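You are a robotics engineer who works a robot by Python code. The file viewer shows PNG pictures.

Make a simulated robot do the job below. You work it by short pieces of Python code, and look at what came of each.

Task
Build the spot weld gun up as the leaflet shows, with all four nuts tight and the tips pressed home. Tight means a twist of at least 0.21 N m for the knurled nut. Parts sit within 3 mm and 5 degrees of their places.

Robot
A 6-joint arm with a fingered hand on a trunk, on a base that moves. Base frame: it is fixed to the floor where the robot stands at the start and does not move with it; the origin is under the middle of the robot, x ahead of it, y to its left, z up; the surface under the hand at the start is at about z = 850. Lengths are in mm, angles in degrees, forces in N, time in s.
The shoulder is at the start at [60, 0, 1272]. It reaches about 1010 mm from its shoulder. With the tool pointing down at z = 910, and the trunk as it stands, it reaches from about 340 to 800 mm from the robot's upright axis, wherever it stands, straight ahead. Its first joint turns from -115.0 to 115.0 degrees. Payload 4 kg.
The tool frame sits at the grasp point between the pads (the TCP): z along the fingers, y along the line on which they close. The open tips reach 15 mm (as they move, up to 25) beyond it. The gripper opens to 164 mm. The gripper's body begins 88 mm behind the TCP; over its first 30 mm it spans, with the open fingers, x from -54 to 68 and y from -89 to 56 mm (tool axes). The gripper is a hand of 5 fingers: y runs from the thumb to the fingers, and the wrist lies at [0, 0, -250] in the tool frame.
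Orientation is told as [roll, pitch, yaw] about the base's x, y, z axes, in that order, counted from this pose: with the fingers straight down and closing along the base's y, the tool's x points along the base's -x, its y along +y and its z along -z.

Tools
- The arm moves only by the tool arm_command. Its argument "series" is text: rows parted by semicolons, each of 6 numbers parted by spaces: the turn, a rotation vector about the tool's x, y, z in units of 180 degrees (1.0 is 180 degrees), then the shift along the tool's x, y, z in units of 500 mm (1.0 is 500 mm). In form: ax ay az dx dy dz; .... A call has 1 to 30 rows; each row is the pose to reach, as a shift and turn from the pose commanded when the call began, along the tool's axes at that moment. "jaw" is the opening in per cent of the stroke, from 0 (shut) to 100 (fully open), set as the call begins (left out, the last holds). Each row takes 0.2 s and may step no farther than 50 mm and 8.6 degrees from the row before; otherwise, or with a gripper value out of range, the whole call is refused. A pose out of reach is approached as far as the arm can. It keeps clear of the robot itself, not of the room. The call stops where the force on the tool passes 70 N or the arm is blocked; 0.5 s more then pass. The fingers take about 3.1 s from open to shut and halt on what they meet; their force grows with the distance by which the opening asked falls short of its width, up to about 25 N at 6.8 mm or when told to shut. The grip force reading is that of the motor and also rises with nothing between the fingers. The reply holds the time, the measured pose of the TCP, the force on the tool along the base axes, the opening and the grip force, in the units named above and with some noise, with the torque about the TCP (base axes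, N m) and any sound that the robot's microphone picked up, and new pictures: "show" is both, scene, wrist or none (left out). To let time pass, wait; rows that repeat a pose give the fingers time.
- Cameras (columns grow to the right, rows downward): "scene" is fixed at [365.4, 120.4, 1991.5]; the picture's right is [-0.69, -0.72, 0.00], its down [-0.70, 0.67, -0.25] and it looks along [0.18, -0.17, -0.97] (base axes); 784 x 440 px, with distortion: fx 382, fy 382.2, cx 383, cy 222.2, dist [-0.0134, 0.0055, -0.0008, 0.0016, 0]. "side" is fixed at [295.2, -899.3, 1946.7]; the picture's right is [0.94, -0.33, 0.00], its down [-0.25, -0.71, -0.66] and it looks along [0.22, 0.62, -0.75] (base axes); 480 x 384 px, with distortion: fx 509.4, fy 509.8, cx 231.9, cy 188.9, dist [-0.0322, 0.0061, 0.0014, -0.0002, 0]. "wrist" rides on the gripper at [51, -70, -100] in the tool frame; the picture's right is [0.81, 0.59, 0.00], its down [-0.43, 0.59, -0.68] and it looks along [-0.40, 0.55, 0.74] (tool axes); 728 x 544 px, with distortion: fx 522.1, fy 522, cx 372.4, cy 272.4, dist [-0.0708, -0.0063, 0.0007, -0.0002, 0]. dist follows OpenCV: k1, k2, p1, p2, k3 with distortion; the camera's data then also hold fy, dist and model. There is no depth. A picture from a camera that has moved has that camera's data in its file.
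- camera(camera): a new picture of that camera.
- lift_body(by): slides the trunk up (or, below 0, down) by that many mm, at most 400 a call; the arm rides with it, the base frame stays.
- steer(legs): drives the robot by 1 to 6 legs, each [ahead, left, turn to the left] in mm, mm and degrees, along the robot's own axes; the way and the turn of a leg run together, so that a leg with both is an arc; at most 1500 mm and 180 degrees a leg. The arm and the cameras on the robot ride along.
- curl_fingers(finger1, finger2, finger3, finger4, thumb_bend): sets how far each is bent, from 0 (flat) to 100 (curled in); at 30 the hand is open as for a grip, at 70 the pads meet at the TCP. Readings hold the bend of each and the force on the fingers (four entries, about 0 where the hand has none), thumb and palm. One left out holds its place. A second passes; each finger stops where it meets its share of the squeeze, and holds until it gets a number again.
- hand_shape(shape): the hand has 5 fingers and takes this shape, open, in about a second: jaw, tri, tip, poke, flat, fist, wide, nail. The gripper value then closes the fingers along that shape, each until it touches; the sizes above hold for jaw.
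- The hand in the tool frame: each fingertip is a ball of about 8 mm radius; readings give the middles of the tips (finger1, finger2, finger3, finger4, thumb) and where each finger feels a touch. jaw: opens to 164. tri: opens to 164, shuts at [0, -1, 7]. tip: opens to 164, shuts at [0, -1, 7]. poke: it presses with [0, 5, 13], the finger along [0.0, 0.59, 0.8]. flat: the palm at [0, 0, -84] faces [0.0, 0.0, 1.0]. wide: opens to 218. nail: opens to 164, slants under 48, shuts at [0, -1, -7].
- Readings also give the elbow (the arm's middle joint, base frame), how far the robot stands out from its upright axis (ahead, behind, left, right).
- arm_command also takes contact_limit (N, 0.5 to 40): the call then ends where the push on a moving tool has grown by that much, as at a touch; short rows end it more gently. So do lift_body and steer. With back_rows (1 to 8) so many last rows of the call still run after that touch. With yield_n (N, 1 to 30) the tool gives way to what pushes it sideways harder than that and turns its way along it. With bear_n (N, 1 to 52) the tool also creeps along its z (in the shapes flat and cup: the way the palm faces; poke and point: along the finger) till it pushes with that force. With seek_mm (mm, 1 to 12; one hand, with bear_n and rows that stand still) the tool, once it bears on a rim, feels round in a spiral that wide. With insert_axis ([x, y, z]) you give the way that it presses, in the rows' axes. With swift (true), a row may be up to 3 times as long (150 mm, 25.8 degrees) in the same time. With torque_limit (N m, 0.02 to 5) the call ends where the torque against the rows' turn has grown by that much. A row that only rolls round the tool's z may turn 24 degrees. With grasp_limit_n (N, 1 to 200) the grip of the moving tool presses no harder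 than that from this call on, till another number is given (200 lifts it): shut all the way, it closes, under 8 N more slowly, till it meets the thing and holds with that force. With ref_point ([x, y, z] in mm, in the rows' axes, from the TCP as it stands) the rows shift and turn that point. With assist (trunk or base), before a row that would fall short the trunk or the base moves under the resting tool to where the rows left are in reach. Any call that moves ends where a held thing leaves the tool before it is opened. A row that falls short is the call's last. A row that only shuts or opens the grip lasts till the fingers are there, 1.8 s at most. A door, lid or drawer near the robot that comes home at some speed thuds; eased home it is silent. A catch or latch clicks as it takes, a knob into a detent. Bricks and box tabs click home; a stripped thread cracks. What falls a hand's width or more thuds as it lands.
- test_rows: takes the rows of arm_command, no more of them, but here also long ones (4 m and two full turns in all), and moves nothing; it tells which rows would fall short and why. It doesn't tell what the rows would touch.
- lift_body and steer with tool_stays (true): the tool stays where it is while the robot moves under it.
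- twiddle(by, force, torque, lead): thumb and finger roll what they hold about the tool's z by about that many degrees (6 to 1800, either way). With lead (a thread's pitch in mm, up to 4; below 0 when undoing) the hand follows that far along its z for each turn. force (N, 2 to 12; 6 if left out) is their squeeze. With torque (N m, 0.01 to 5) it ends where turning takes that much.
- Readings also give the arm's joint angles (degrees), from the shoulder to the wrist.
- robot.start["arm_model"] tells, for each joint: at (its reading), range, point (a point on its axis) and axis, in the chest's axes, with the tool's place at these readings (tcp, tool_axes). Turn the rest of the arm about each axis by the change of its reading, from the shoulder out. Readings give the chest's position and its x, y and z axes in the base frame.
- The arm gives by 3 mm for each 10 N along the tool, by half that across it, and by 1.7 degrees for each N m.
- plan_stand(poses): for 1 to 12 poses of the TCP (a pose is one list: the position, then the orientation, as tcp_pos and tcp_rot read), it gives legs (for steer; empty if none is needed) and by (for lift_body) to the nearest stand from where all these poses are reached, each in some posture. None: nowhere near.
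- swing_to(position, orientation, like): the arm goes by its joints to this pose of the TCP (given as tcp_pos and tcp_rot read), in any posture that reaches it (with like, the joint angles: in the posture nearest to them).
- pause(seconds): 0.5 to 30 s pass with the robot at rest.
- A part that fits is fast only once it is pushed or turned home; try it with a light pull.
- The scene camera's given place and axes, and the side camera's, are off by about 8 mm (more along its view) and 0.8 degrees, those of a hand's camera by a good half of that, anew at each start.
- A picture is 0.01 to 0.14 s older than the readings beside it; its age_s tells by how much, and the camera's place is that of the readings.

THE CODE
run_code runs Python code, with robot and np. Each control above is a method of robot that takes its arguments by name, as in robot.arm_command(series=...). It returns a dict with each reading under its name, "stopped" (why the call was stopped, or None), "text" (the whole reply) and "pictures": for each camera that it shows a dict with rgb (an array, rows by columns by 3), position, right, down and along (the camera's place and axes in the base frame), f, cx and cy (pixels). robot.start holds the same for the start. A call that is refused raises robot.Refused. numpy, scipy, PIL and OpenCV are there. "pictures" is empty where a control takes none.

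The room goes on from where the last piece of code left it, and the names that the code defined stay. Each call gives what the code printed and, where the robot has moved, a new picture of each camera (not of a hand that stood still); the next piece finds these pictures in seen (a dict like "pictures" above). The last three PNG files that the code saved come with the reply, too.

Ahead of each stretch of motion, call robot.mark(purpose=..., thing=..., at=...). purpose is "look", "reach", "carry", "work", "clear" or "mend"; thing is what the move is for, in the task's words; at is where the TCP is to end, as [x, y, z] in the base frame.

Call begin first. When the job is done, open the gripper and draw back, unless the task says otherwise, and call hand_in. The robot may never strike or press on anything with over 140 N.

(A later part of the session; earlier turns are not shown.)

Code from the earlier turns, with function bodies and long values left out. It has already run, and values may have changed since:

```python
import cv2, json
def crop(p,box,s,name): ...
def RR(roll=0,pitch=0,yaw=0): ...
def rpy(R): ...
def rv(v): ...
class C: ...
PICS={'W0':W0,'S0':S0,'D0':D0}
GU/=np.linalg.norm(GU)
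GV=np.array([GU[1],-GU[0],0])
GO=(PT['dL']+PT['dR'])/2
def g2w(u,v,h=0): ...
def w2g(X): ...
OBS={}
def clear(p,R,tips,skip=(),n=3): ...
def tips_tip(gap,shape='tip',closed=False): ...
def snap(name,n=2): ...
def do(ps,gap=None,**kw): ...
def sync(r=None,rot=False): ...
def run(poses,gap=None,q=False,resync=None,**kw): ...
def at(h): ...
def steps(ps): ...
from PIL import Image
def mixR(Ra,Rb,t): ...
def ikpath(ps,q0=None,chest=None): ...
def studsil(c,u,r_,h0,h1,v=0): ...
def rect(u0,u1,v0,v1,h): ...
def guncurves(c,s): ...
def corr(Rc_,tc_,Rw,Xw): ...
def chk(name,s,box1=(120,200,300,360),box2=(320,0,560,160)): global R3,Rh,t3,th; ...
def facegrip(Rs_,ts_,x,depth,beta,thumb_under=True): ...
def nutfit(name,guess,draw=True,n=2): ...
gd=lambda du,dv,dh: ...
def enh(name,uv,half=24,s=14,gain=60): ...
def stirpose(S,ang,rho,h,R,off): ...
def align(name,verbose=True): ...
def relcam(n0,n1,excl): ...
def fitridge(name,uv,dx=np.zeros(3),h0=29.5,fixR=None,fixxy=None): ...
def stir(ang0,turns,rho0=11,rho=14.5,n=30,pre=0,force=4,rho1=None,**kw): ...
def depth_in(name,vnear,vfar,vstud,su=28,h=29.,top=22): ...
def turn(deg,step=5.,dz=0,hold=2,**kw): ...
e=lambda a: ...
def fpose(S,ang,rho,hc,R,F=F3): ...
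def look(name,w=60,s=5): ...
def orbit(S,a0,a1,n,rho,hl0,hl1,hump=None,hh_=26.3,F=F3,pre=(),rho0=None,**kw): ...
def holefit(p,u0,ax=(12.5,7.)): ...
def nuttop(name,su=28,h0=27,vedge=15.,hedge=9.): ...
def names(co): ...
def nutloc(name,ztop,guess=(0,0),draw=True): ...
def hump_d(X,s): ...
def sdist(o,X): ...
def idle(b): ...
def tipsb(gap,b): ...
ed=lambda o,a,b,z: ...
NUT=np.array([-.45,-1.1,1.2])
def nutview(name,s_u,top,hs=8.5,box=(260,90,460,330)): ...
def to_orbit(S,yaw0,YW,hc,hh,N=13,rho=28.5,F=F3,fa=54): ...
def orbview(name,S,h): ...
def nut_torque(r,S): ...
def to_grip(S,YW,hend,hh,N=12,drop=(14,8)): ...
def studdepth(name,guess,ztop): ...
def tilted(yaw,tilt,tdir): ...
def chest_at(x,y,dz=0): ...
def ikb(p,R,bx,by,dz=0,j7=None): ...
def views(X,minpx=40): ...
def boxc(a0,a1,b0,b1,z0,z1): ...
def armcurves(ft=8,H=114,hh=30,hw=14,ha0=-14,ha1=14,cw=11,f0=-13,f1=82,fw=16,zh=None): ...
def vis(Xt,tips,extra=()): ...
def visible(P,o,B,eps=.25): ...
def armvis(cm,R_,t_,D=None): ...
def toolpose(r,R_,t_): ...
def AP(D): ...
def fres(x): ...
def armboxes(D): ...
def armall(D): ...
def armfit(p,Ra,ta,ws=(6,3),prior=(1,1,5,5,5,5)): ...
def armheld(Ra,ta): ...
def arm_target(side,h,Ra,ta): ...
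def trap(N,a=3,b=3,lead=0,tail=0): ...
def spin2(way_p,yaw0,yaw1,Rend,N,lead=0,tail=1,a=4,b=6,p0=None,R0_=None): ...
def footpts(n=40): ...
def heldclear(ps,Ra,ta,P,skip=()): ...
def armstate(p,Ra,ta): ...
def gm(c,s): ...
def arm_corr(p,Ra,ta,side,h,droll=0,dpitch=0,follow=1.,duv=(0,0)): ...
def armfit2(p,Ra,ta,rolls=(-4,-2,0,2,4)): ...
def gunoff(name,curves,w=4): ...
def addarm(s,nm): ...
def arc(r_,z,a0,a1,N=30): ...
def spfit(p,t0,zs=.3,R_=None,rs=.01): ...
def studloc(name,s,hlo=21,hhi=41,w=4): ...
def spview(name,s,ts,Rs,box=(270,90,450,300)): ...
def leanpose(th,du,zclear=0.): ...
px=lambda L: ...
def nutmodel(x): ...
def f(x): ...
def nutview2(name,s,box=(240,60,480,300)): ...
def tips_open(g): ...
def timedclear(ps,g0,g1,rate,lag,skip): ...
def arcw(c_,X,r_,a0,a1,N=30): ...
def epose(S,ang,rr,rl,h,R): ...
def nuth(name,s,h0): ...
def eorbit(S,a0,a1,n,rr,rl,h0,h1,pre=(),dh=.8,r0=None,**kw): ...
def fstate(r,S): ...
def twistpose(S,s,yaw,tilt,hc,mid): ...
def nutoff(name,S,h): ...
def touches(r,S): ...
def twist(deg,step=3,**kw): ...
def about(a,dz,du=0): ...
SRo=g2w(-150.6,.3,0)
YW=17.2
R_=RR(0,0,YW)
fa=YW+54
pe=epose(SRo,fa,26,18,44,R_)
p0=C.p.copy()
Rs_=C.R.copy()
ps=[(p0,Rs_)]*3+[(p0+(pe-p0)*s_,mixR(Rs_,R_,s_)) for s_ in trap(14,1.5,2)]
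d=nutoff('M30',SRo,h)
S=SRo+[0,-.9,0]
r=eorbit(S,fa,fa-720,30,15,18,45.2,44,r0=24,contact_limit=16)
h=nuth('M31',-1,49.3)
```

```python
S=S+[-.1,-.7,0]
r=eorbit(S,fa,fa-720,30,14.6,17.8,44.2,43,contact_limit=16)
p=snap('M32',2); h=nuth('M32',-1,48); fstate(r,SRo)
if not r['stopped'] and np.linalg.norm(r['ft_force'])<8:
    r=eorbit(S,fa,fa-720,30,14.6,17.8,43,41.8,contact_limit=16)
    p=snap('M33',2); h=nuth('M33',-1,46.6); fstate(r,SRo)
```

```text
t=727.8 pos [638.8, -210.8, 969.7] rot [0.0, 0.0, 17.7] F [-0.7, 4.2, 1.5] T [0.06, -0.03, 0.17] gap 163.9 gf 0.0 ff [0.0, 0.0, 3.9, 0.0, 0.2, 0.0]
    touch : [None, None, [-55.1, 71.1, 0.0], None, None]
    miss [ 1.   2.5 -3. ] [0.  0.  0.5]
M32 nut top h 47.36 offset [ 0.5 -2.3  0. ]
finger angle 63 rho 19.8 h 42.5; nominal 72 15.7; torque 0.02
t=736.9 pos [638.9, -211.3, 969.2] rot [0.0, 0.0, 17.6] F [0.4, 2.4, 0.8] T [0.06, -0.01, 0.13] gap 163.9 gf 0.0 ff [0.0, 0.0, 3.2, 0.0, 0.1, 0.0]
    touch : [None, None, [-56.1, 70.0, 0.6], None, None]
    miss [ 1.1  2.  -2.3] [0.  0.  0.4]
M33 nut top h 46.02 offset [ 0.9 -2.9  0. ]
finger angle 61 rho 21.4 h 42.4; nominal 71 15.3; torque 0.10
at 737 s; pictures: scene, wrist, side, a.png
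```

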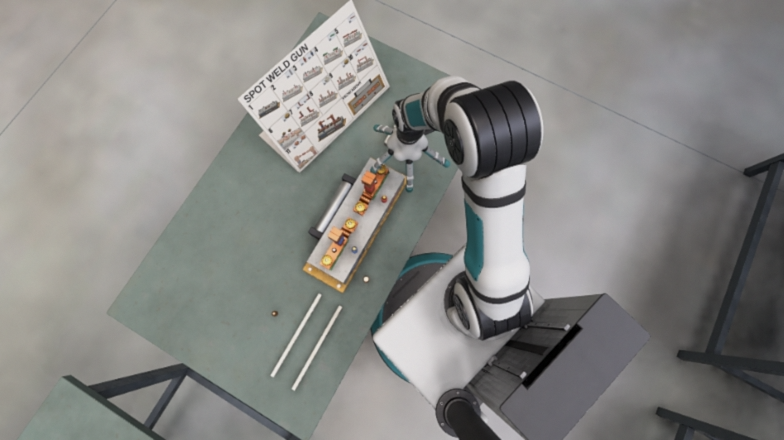

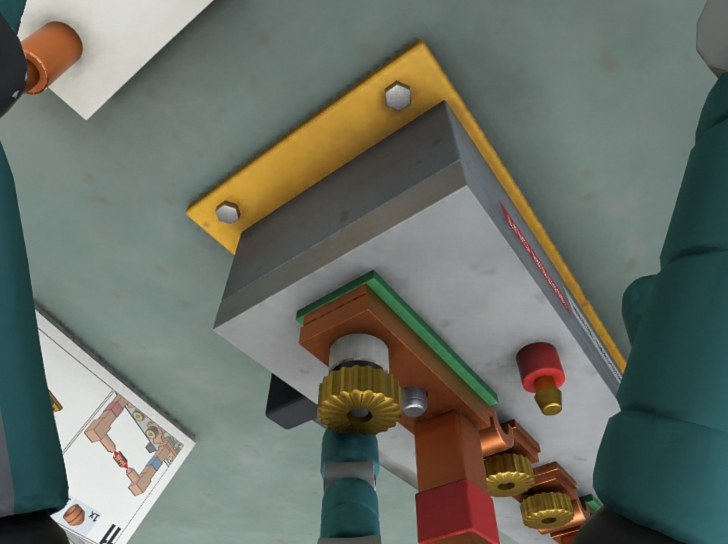

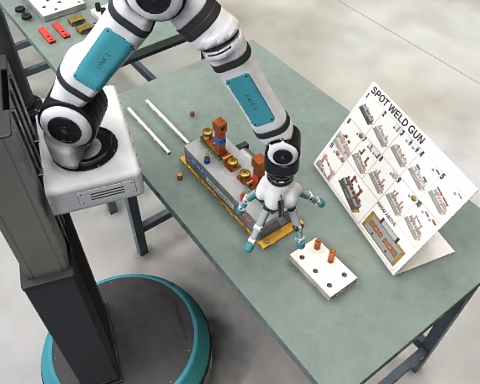

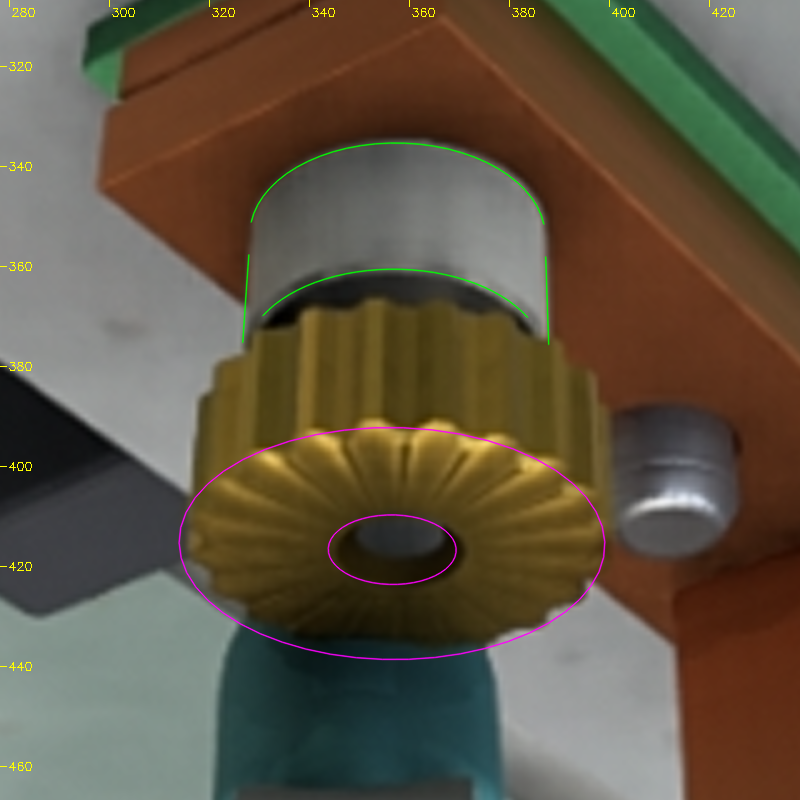

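```python
r=eorbit(S,fa,fa-720,30,14.6,17.8,42.2,41.4,contact_limit=13)
p=snap('M34',2); h=nuth('M34',-1,45.3); fstate(r,SRo)
```

```text
t=744.8 pos [624.3, -239.0, 972.5] rot [-0.4, -0.9, 14.3] F [0.3, -4.4, 0.2] T [0.0, -0.01, -0.15] gap 163.5 gf 0.2 ff [0.0, 0.0, 3.4, 0.0, 0.0, 0.0]
   STOPPED: stopped in row 25: the force on the tool changed by as much as was asked; the commanded pose now lies on the row's line, as far along as the tool got
    touch : [None, None, [-50.7, 80.6, 4.7], None, None]
    miss [-13.5 -25.7   1.4] [-0.1 -1.  -2.9]
M34 nut top h 39.82 offset [ 0.9 -2.5 -0. ]
finger angle -132 rho 21.9 h 42.5; nominal -106 15.7; torque 0.05
at 745 s; pictures: scene, wrist, side, a.png
```

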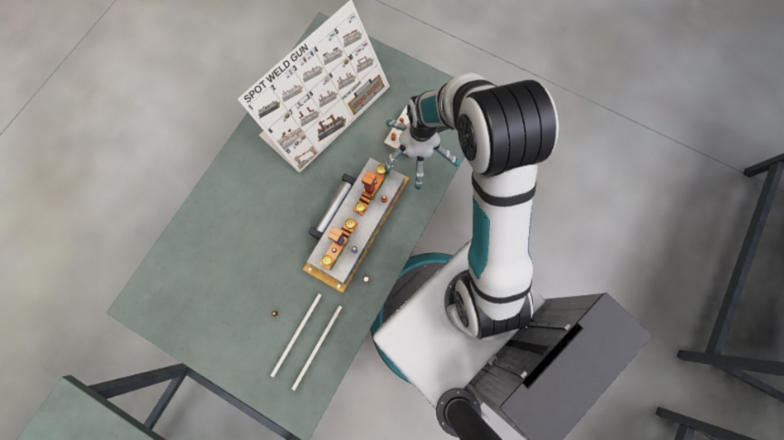

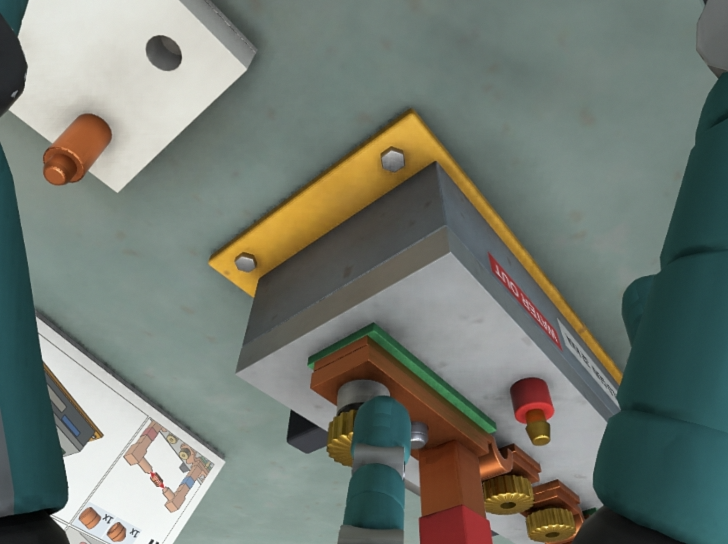

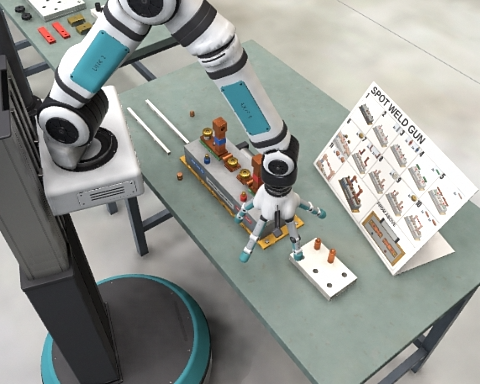

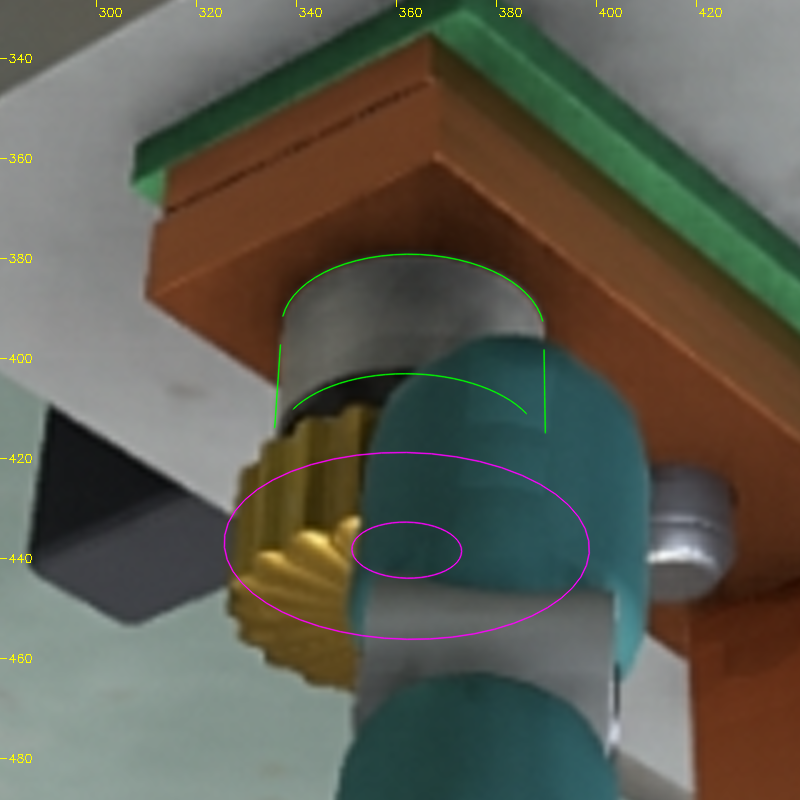

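```python
OBS['nutRo']=('c',SRo[:2],14.3,GO[2]+35,GO[2]+45.3)
for tilt in(11,13):
    print(tilt,[(yaw,clear(*twistpose(SRo,-1,yaw,tilt,39.8,12),tips_tip(23,closed=True),skip=('studR','nutRo','spR'),n=1)[0]) for yaw in(50,44,38,32,17,5,0,-6,-12)])
print(ikb(*twistpose(SRo,-1,38,12,39.8,12),182.7,-29.3))
```

```text
11 [(50, (-2.1, 'Rhead', 'f3.0')), (44, (-1.1, 'Rhead', 'f3.0')), (38, (0.7, 'Rhead', 'f3.0')), (32, (3.8, 'Rhead', 'f3.0')), (17, (8.5, 'Rfoot', 'f5.2')), (5, (4.6, 'Rhead', 'f2.0')), (0, (2.0, 'Rhead', 'f2.0')), (-6, (0.1, 'Rhead', 'f2.0')), (-12, (-1.1, 'Rhead', 'f2.0'))]
13 [(50, (-1.1, 'Rhead', 'f3.0')), (44, (0.0, 'Rhead', 'f3.0')), (38, (2.1, 'Rhead', 'f3.0')), (32, (5.3, 'Rhead', 'f3.0')), (17, (7.9, 'Rfoot', 'f5.2')), (5, (6.1, 'Rhead', 'f2.0')), (0, (3.6, 'Rhead', 'f2.0')), (-6, (1.6, 'Rhead', 'f2.0')), (-12, (0.3, 'Rhead', 'f2.0'))]
([18, 35, 113, 8, 43, -153], np.float64(0.0))
at 745 s; pictures: none, as the robot has not moved
```

```python
sync(rot=True); pt_,Rt_=twistpose(SRo,-1,35.5,12,39.8,12); ph=pt_+[0,0,17]
p0=C.p+e(-120)*4; Rs_=C.R.copy(); N=14; ps=[(p0+[0,0,2],Rs_),(p0+[0,0,11],Rs_)]
for s_,q in zip(trap(N,3,3),trap(N,2,2,lead=3)): ps.append((np.r_[(p0+(ph-p0)*s_)[:2],p0[2]+min(1,.85+s_)*(ph[2]+4-p0[2])-4*s_**4],mixR(Rs_,Rt_,q)))
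print(steps(ps),ph)
for rate,lag in((53,0),(45,.3),(80,0)): print(timedclear(ps,168,38,rate,lag,('studR',)))
robot.mark(purpose="reach",thing="knurled nut",at=list(pt_.round()))
r=do(ps,gap=37,resync=False)
d=nutoff('M35',SRo,45.2)
```

```text
(np.float64(9.9), np.float64(2.7)) [ 663.55 -139.19  986.51]
[(-1.7, 'Rhead', 'f3.0', 15), (1.8, 'nutRo', 'f3.2', 0), (3.4, 'Rcol', 'f3.1', 15)]
[(-3.5, 'nutRo', 'f3.2', 0), (-2.4, 'Rhead', 'f3.0', 14), (2.3, 'Rcol', 'f3.1', 14)]
[(-1.7, 'Rhead', 'f3.0', 15), (3.4, 'Rcol', 'f3.1', 15), (4.3, 'nutRo', 'f3.2', 0)]
t=748.5 pos [663.4, -137.4, 986.4] rot [12.3, 1.4, 36.2] F [2.6, -1.9, -1.0] T [0.02, 0.1, -0.11] gap 36.1 gf 0.0 ff [0.0, 0.0, 2.7, 0.0, 0.1, 0.0]
    touch : [None, None, [-27.6, 49.8, -29.6], None, None]
    miss [-0.1  1.8 -0.1] [0.1 0.5 0.6]
nut offset [-0.1   0.24  0.  ]
at 749 s; pictures: scene, wrist, side, a.png
```

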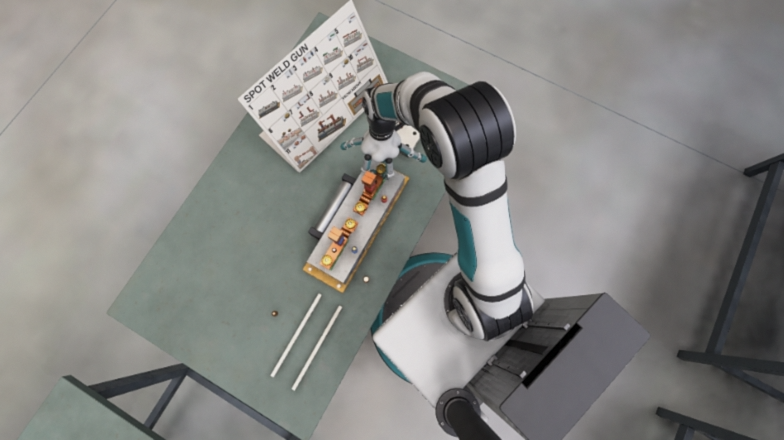

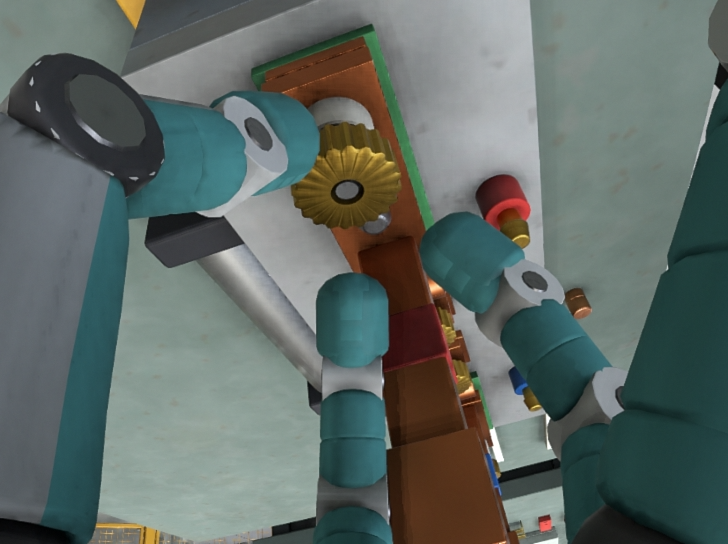

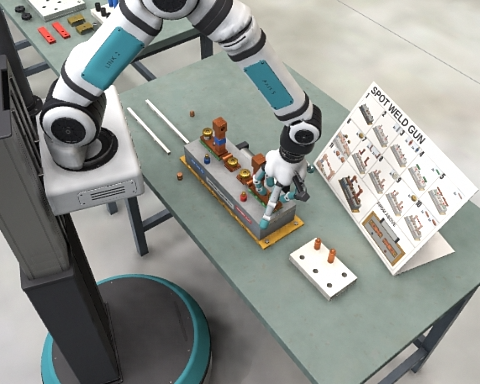

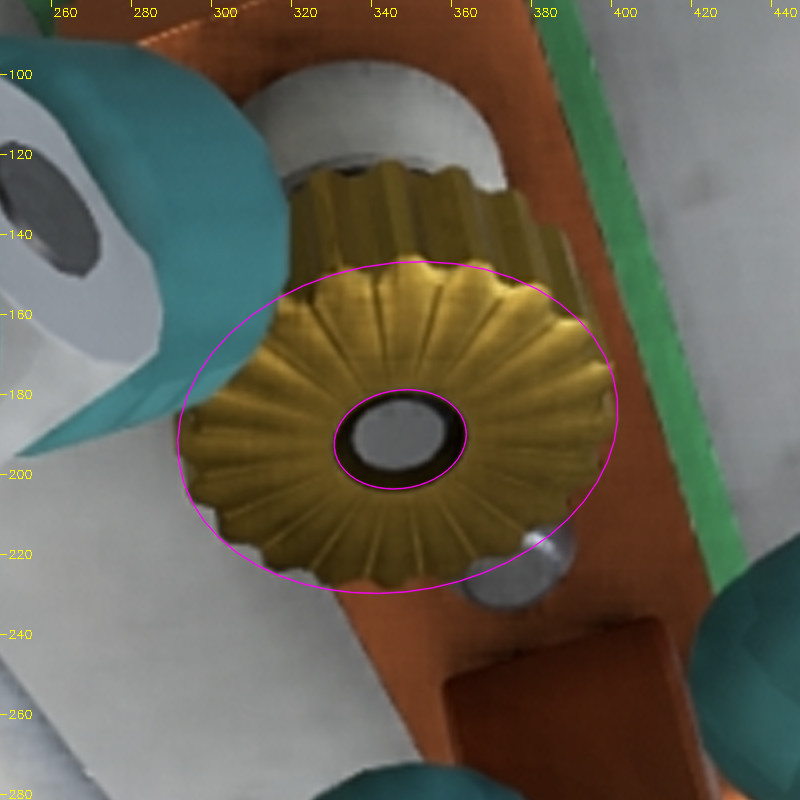

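```python
import inspect
print(C.p, rpy(C.R)); print({k:C.last[k] for k in C.last if k not in('text','pictures')})
```

```text
[ 663.55 -139.19  986.51] [11.95  1.08 35.61]
{'stopped': None, 't': 748.5, 'tcp_pos': [663.4, -137.4, 986.4], 'tcp_rot': [12.3, 1.4, 36.2], 'ft_force': [2.6, -1.9, -1.0], 'torque': [0.02, 0.1, -0.11], 'finger_gap': 36.1, 'gripper_force': 0.0, 'shape': 'tip', 'bend': [0.0, 61.0, 61.0, 0.0, 61.0], 'finger forces': [0.0, 0.0, 2.7, 0.0, 0.1, 0.0], 'fingertips': [[113.8, -36.2, -11.2], [14.7, 21.2, 7.3], [-16.0, 20.2, 7.0], [-113.2, -37.3, -11.2], [0.2, -26.3, 7.3]], 'touch': [None, None, [-27.6, 49.8, -29.6], None, None], 'joint angles': [18.0, 32.7, 0.0, 113.9, 8.6, 44.5, -150.9], 'elbow': [455.4, -97.5, 1548.1], "joints allow a turn about the tool's z of": [320.0, -20.0], 'trunk travel left (down, up)': [-800.0, 190.0], 'robot x, y, heading': [182.7, -29.2, 0.2], 'stands out': [607.0, 332.0, 308.0, 308.0], 'chest position': [186.1, -28.5, 1271.5], 'chest axes': [[1.0, -0.0001, -0.0018], [0.0001, 1.0, -0.0001], [0.0018, 0.0001, 1.0]]}
at 749 s; pictures: none, as the robot has not moved
```

```python
pm=np.array(C.last['tcp_pos']); Rm=RR(*C.last['tcp_rot'])
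print(w2g(pm+Rm@np.array([-27.6,49.8,-29.6])))
for y in [35.5,33,31,29,25]:
    p,R=twistpose(SRo,-1,y,12,39.8,12); p=p+d
    print(y,p.round(1),np.round(rpy(R),1), np.round(w2g(p+R@np.array([-27.6,49.8,-29.6])),1))
print(OBS['Rhead'] if 'Rhead' in OBS else type(OBS))
```

```text
[-100.43   14.33  101.76]
35.5 [ 663.4 -139.   969.5] [12.   1.1 35.6] [-101.9   14.1   84.8]
33 [ 663.4 -139.   969.5] [12.   1.1 33.1] [-102.6   16.2   84.8]
31 [ 663.4 -139.   969.5] [12.   1.1 31.1] [-103.1   17.9   84.8]
29 [ 663.4 -139.   969.5] [12.   1.1 29.1] [-103.8   19.5   84.8]
25 [ 663.3 -139.1  969.5] [12.   1.1 25.1] [-105.2   22.7   84.8]
('b', array([643.47, -76.82]), np.float64(17.203882023695428), 14, 15, np.float64(1018.9842075898828), np.float64(1048.6842075898828))
at 749 s; pictures: none, as the robot has not moved
```

```python
for y in [35.5,33,31,29,25]:
    p,R=twistpose(SRo,-1,y,12,39.8,12); p=p+d
    print(y,[clear(p+[0,0,dz],R,tips_tip(g,closed=(g<30)),skip=('nutRo','spR'),n=2) for dz,g in [(17,36),(8,36),(0,36),(0,27)]])
print(clear(pm,Rm,C.last['fingertips']))
```

```text
35.5 [[(-1.6, 'Rhead', 'f3.0'), (3.7, 'Rcol', 'f3.1')], [(-1.6, 'Rhead', 'f3.0'), (2.9, 'Rcol', 'f3.1')], [(-1.3, 'Rhead', 'f3.0'), (2.4, 'Rcol', 'f3.0')], [(1.0, 'Rhead', 'f3.0'), (4.6, 'Rcol', 'f3.0')]]
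33 [[(0.4, 'Rhead', 'f3.0'), (5.2, 'Rcol', 'f3.1')], [(0.4, 'Rhead', 'f3.0'), (4.6, 'Rcol', 'f3.1')], [(0.6, 'Rhead', 'f3.0'), (4.3, 'Rcol', 'f3.0')], [(2.6, 'Rhead', 'f3.0'), (6.2, 'Rcol', 'f3.0')]]
31 [[(1.9, 'Rhead', 'f3.0'), (6.5, 'Rcol', 'f3.1')], [(1.9, 'Rhead', 'f3.0'), (6.0, 'Rcol', 'f3.1')], [(2.2, 'Rhead', 'f3.0'), (5.9, 'Rcol', 'f3.0')], [(3.9, 'Rhead', 'f3.0'), (7.5, 'Rcol', 'f3.0')]]
29 [[(3.5, 'Rhead', 'f3.1'), (7.8, 'Rcol', 'f3.1')], [(3.5, 'Rhead', 'f3.1'), (7.5, 'Rcol', 'f3.1')], [(3.7, 'Rhead', 'f3.0'), (7.5, 'Rcol', 'f3.0')], [(5.2, 'Rhead', 'f3.0'), (7.9, 'Rfoot', 'f5.2')]]
25 [[(6.6, 'Rhead', 'f3.1'), (10.6, 'Rcol', 'f3.1')], [(6.6, 'Rhead', 'f3.1'), (10.6, 'Rcol', 'f3.1')], [(6.9, 'Rhead', 'f3.0'), (8.4, 'Rfoot', 'f5.2')], [(8.0, 'Rfoot', 'f5.2'), (8.1, 'Rhead', 'f3.0')]]
[(-0.1, 'Rhead', 'f3.0'), (2.0, 'nutRo', 'f5.2'), (4.3, 'Rcol', 'f3.1')]
at 749 s; pictures: none, as the robot has not moved
```

```python
pt_,Rt_=twistpose(SRo,-1,31,12,39.8,12); pt_=pt_+d
robot.mark(purpose='reach',thing='right outer knurled nut',at=[float(x) for x in pt_])
C.p=C.p+np.array([0,1.0,0])
ps=[(pt_+[0,0,z],Rt_) for z in (13,9,5,2,0)]
r=run(ps,contact_limit=5,resync=False)
print(r['stopped'],r['tcp_pos'],r['tcp_rot'],r['ft_force'],r['finger forces'],pt_.round(1))
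```

```text
t=749.9 pos [663.0, -137.8, 970.1] rot [12.1, 1.6, 32.1] F [-0.4, 1.3, -1.1] T [0.0, 0.01, 0.0] gap 36.0 gf 0.0 ff [0.0, 0.0, 0.1, 0.0, 0.0, 0.0]
    miss [-0.4  1.2  0.6] [-0.1  0.5  1. ]
None [663.0, -137.8, 970.1] [12.1, 1.6, 32.1] [-0.4, 1.3, -1.1] [0.0, 0.0, 0.1, 0.0, 0.0, 0.0] [ 663.4 -139.   969.5]
at 750 s; pictures: scene, wrist, side
```

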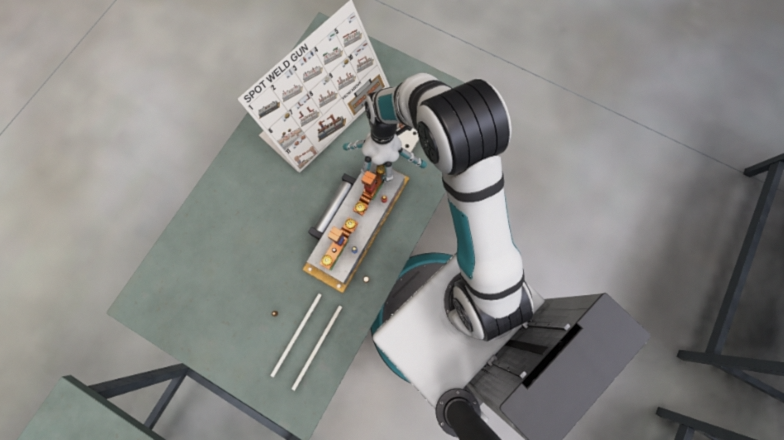

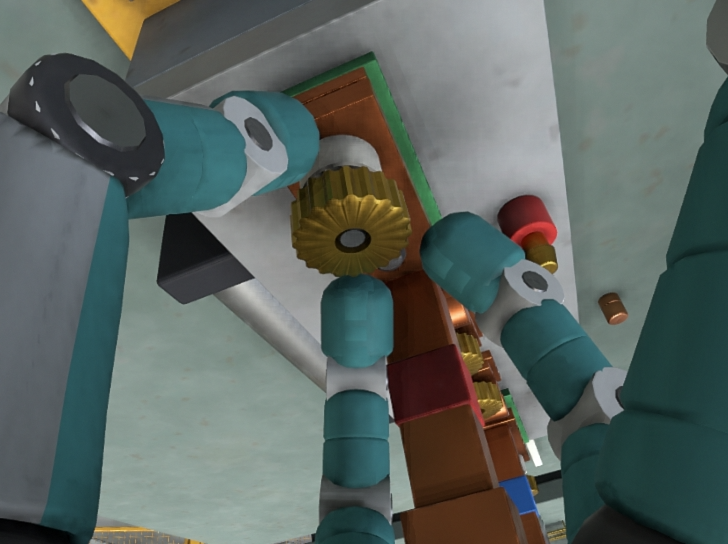

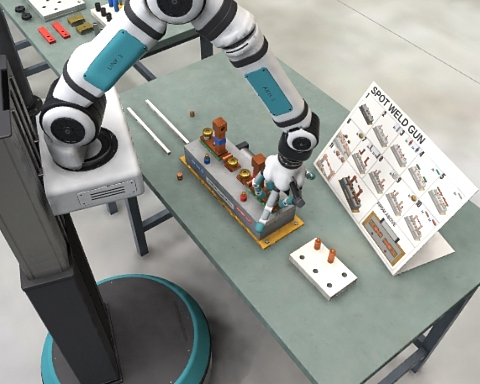

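```python
r=run([(C.p+[0,-.6,-.3],C.R)]*3,gap=0,grasp_limit_n=25,resync=False)
touches(r,SRo+d); print(r['finger forces'],r['fingertips'],nut_torque(r,SRo+d))
```

```text
t=752.0 pos [663.0, -138.4, 968.0] rot [11.9, 1.5, 32.0] F [1.1, -1.6, 0.0] T [-0.06, -0.04, -0.05] gap 22.4 gf 24.7 ff [0.1, 13.0, 13.9, 0.0, 22.9, 0.1]
    mean force : [0.49, -0.52, -0.3]
    touch : [None, [7.3, 9.4, 6.3], [-7.2, 10.4, 6.0], None, [-0.4, -14.0, 6.8]]
    miss [-0.4  1.2 -1.2] [-0.3  0.3  0.9]
  f2 r 12.6 h 40.5 13.0
  f3 r 13.2 h 40.6 13.9
  f5 r 12.6 h 35.0 22.9
[0.1, 13.0, 13.9, 0.0, 22.9, 0.1] [[94.6, -29.9, 3.6], [11.3, 14.2, 6.6], [-10.2, 14.5, 6.9], [-96.6, -31.5, 2.6], [0.0, -18.0, 6.2]] -0.05015435900257872
at 752 s; pictures: scene, wrist, side
```

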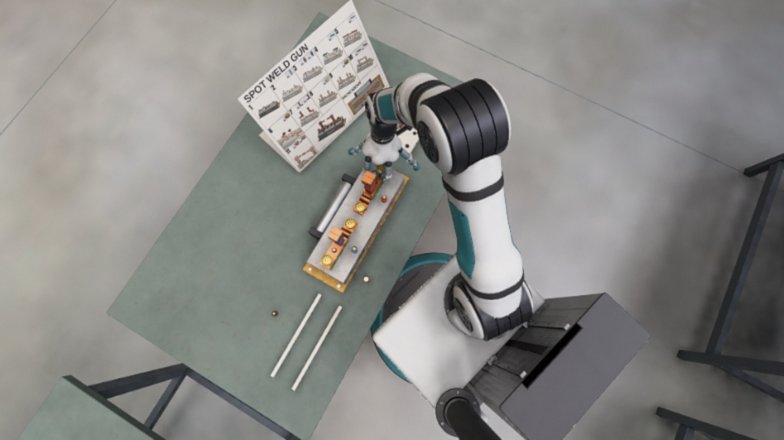

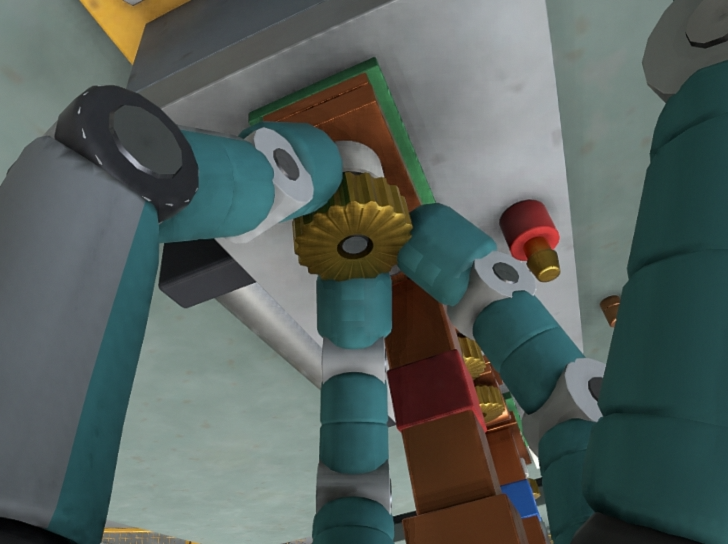

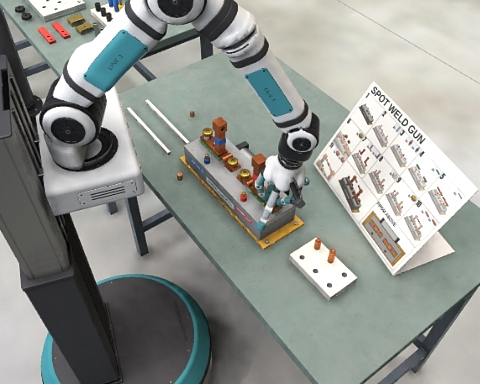

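```python
pm=np.array(r['tcp_pos']); Rm=RR(*r['tcp_rot']); piv=pm+Rm@np.array([0,-1,6.3])
for a in range(0,46,5):
    D=rv([0,0,-a]); print(a,clear(piv+D@(pm-piv),D@Rm,r['fingertips'],skip=('nutRo','spR'),n=3))
```

```text
0 [(4.5, 'studR', 'f5.2'), (5.2, 'Rhead', 'f3.0'), (7.2, 'Rfoot', 'f5.2')]
5 [(4.5, 'studR', 'f5.2'), (7.2, 'Rfoot', 'f5.2'), (8.0, 'Rhead', 'f3.0')]
10 [(4.5, 'studR', 'f5.2'), (7.2, 'Rfoot', 'f5.2'), (11.1, 'Rhead', 'f3.0')]
15 [(4.5, 'studR', 'f5.2'), (7.2, 'Rfoot', 'f5.2'), (13.9, 'dowR', 'f3.2')]
20 [(4.5, 'studR', 'f5.2'), (7.2, 'Rfoot', 'f5.2'), (11.2, 'Rhead', 'f2.0')]
25 [(4.5, 'studR', 'f5.2'), (7.2, 'Rfoot', 'f5.2'), (8.2, 'Rhead', 'f2.0')]
30 [(4.4, 'studR', 'f5.2'), (5.4, 'Rhead', 'f2.0'), (7.2, 'Rfoot', 'f5.2')]
35 [(3.2, 'Rhead', 'f2.0'), (4.4, 'studR', 'f5.2'), (6.2, 'Rcol', 'f2.0')]
40 [(1.8, 'Rhead', 'f2.0'), (4.4, 'Rcol', 'f2.0'), (4.4, 'studR', 'f5.2')]
45 [(0.8, 'Rhead', 'f2.0'), (3.3, 'Rcol', 'f2.0'), (4.3, 'studR', 'f5.2')]
at 752 s; pictures: none, as the robot has not moved
```

```python
robot.mark(purpose='work',thing='right outer knurled nut',at=[float(x) for x in C.p])
r=twist(37,torque_limit=.33)
print(r['stopped'],r['tcp_rot'],nut_torque(r,SRo+d),r['finger forces']); touches(r,SRo+d)
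```

```text
t=756.7 pos [662.3, -139.8, 968.3] rot [11.5, 1.3, -4.2] F [-1.7, -3.3, 0.3] T [-0.19, -0.03, 0.31] gap 22.4 gf 25.1 ff [0.1, 16.1, 13.8, 0.0, 25.1, 0.0]
    touch : [None, [7.9, 10.5, 6.3], [-7.2, 11.3, 6.0], None, [1.6, -13.2, 6.4]]
    miss [-0.9 -0.1 -0.9] [-0.4  0.3  1.7]
None [11.5, 1.3, -4.2] 0.30880553722512144 [0.1, 16.1, 13.8, 0.0, 25.1, 0.0]
  f2 r 13.0 h 40.9 16.1
  f3 r 12.6 h 41.0 13.8
  f5 r 13.5 h 36.0 25.1
at 757 s; pictures: scene, wrist, side
```

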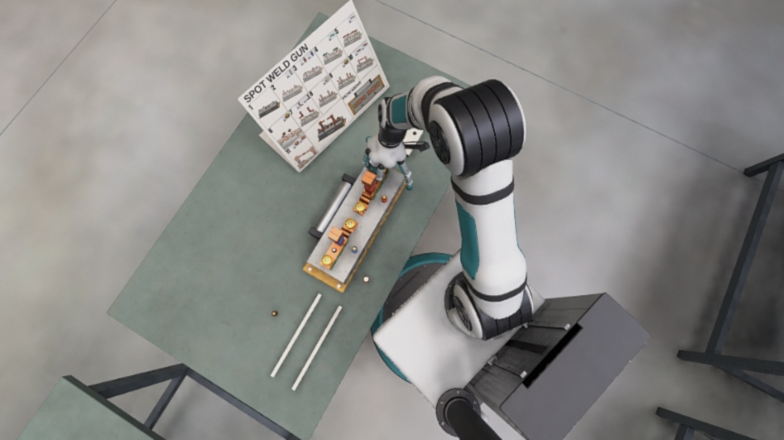

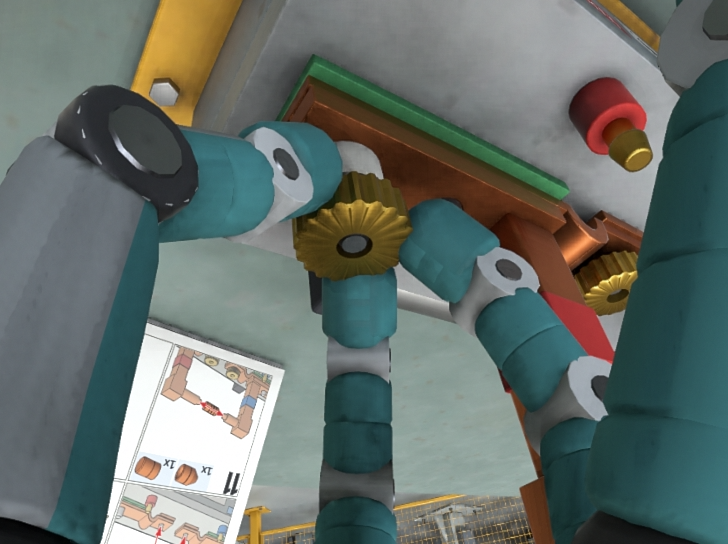

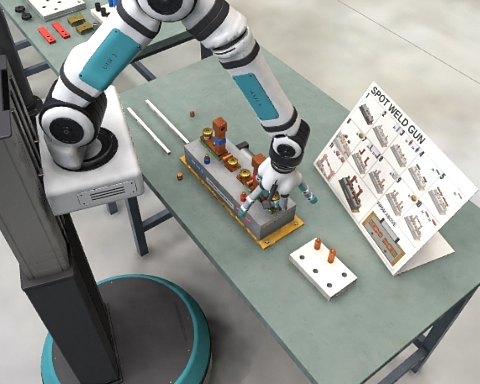

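```python
snap('M36')
print('shL',views([753.4,-309.3,900])[:8]); print('shS',views([738.6,-261.4,890])[:8]); print('tipF',views([470.9,103.4,860])[:8]); print('tipP',views([581,364,860])[:8])
print('leaf',views([900,-330,930],5)[:12]); print([k for k in PICS][:40])
```

```text
shL [(113, 'T9', [572.0, 202.0]), (135, 'T8', [532.0, 126.0]), (141, 'T7', [629.0, 319.0]), (152, 'T3', [83.0, 303.0]), (152, 'T5', [461.0, 367.0]), (164, 'T6', [617.0, 249.0]), (170, 'T2', [123.0, 235.0]), (173, 'T4', [447.0, 292.0])]
shS [(150, 'T5', [621.0, 264.0]), (162, 'T3', [265.0, 340.0]), (173, 'T4', [582.0, 200.0]), (181, 'T2', [280.0, 276.0]), (238, 'M34', [74.0, 153.0]), (238, 'T1', [265.0, 139.0]), (273, 'G10', [107.0, 411.0]), (278, 'G9', [110.0, 400.0])]
tipF [(246, 'SU2', [431.0, 474.0]), (246, 'SU3', [435.0, 477.0]), (250, 'M19', [135.0, 114.0]), (251, 'M18', [131.0, 111.0]), (251, 'M20', [129.0, 112.0]), (251, 'SU1', [434.0, 429.0]), (252, 'M13', [125.0, 89.0]), (260, 'M16', [137.0, 73.0])]
tipP [(171, 'N37', [603.0, 276.0]), (175, 'M3', [240.0, 376.0]), (176, 'M2', [243.0, 374.0]), (176, 'N38', [588.0, 251.0]), (180, 'M4', [243.0, 356.0]), (194, 'M9', [250.0, 406.0]), (195, 'M8', [253.0, 407.0]), (195, 'N36', [420.0, 336.0])]
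leaf [(226, 'T8', [459.0, 510.0]), (422, 'ST20', [39.0, 442.0]), (430, 'G7', [182.0, 530.0]), (431, 'G11', [183.0, 536.0]), (435, 'SV2', [558.0, 364.0]), (438, 'L1', [171.0, 123.0]), (445, 'ST19', [151.0, 501.0]), (455, 'SV1', [546.0, 333.0]), (466, 'ST21', [177.0, 407.0]), (472, 'A9', [660.0, 357.0]), (473, 'A10', [659.0, 359.0]), (479, 'A8', [659.0, 338.0])]
['W0', 'S0', 'D0', 'W1', 'W1b', 'L1', 'S1', 'D1', 'T1', 'D2', 'T2', 'T3', 'P1', 'P2', 'P3', 'P4', 'P5', 'T4', 'T5', 'P6', 'P7', 'P8', 'T6', 'T7', 'P9', 'P10', 'P11', 'T8', 'T9', 'P12', 'P13', 'G1', 'G2', 'G3', 'G4', 'G5', 'G6', 'G7', 'G8', 'G9']
at 757 s; pictures: none, as the robot has not moved
```

```python
def tile(k,uv,half,s):
    rgb=PICS[k]['rgb']; M=np.array([[s,0,(half-uv[0])*s],[0,s,(half-uv[1])*s]],float); t=cv2.warpAffine(rgb,M,(int(2*half*s),int(2*half*s)),flags=cv2.INTER_CUBIC); cv2.putText(t,k,(3,14),0,.5,(255,255,0),1); return t
row1=[tile('T9',(572,202),125,1.6),tile('T5',(540,320),125,1.6),tile('T3',(170,320),125,1.6)]
row2=[tile('N37',(603,276),50,4),tile('M3',(240,376),50,4),tile('SU2',(431,474),40,5)]
Image.fromarray(np.vstack([np.hstack(row1),np.hstack(row2)])).save('a.png')
crop(PICS['L1'],(0,0,728,544),1.8,'b.png')
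crop(PICS['M36'],(100,310,300,544),4,'c.png')
```

```text
at 757 s; pictures: a.png, b.png, c.png
```

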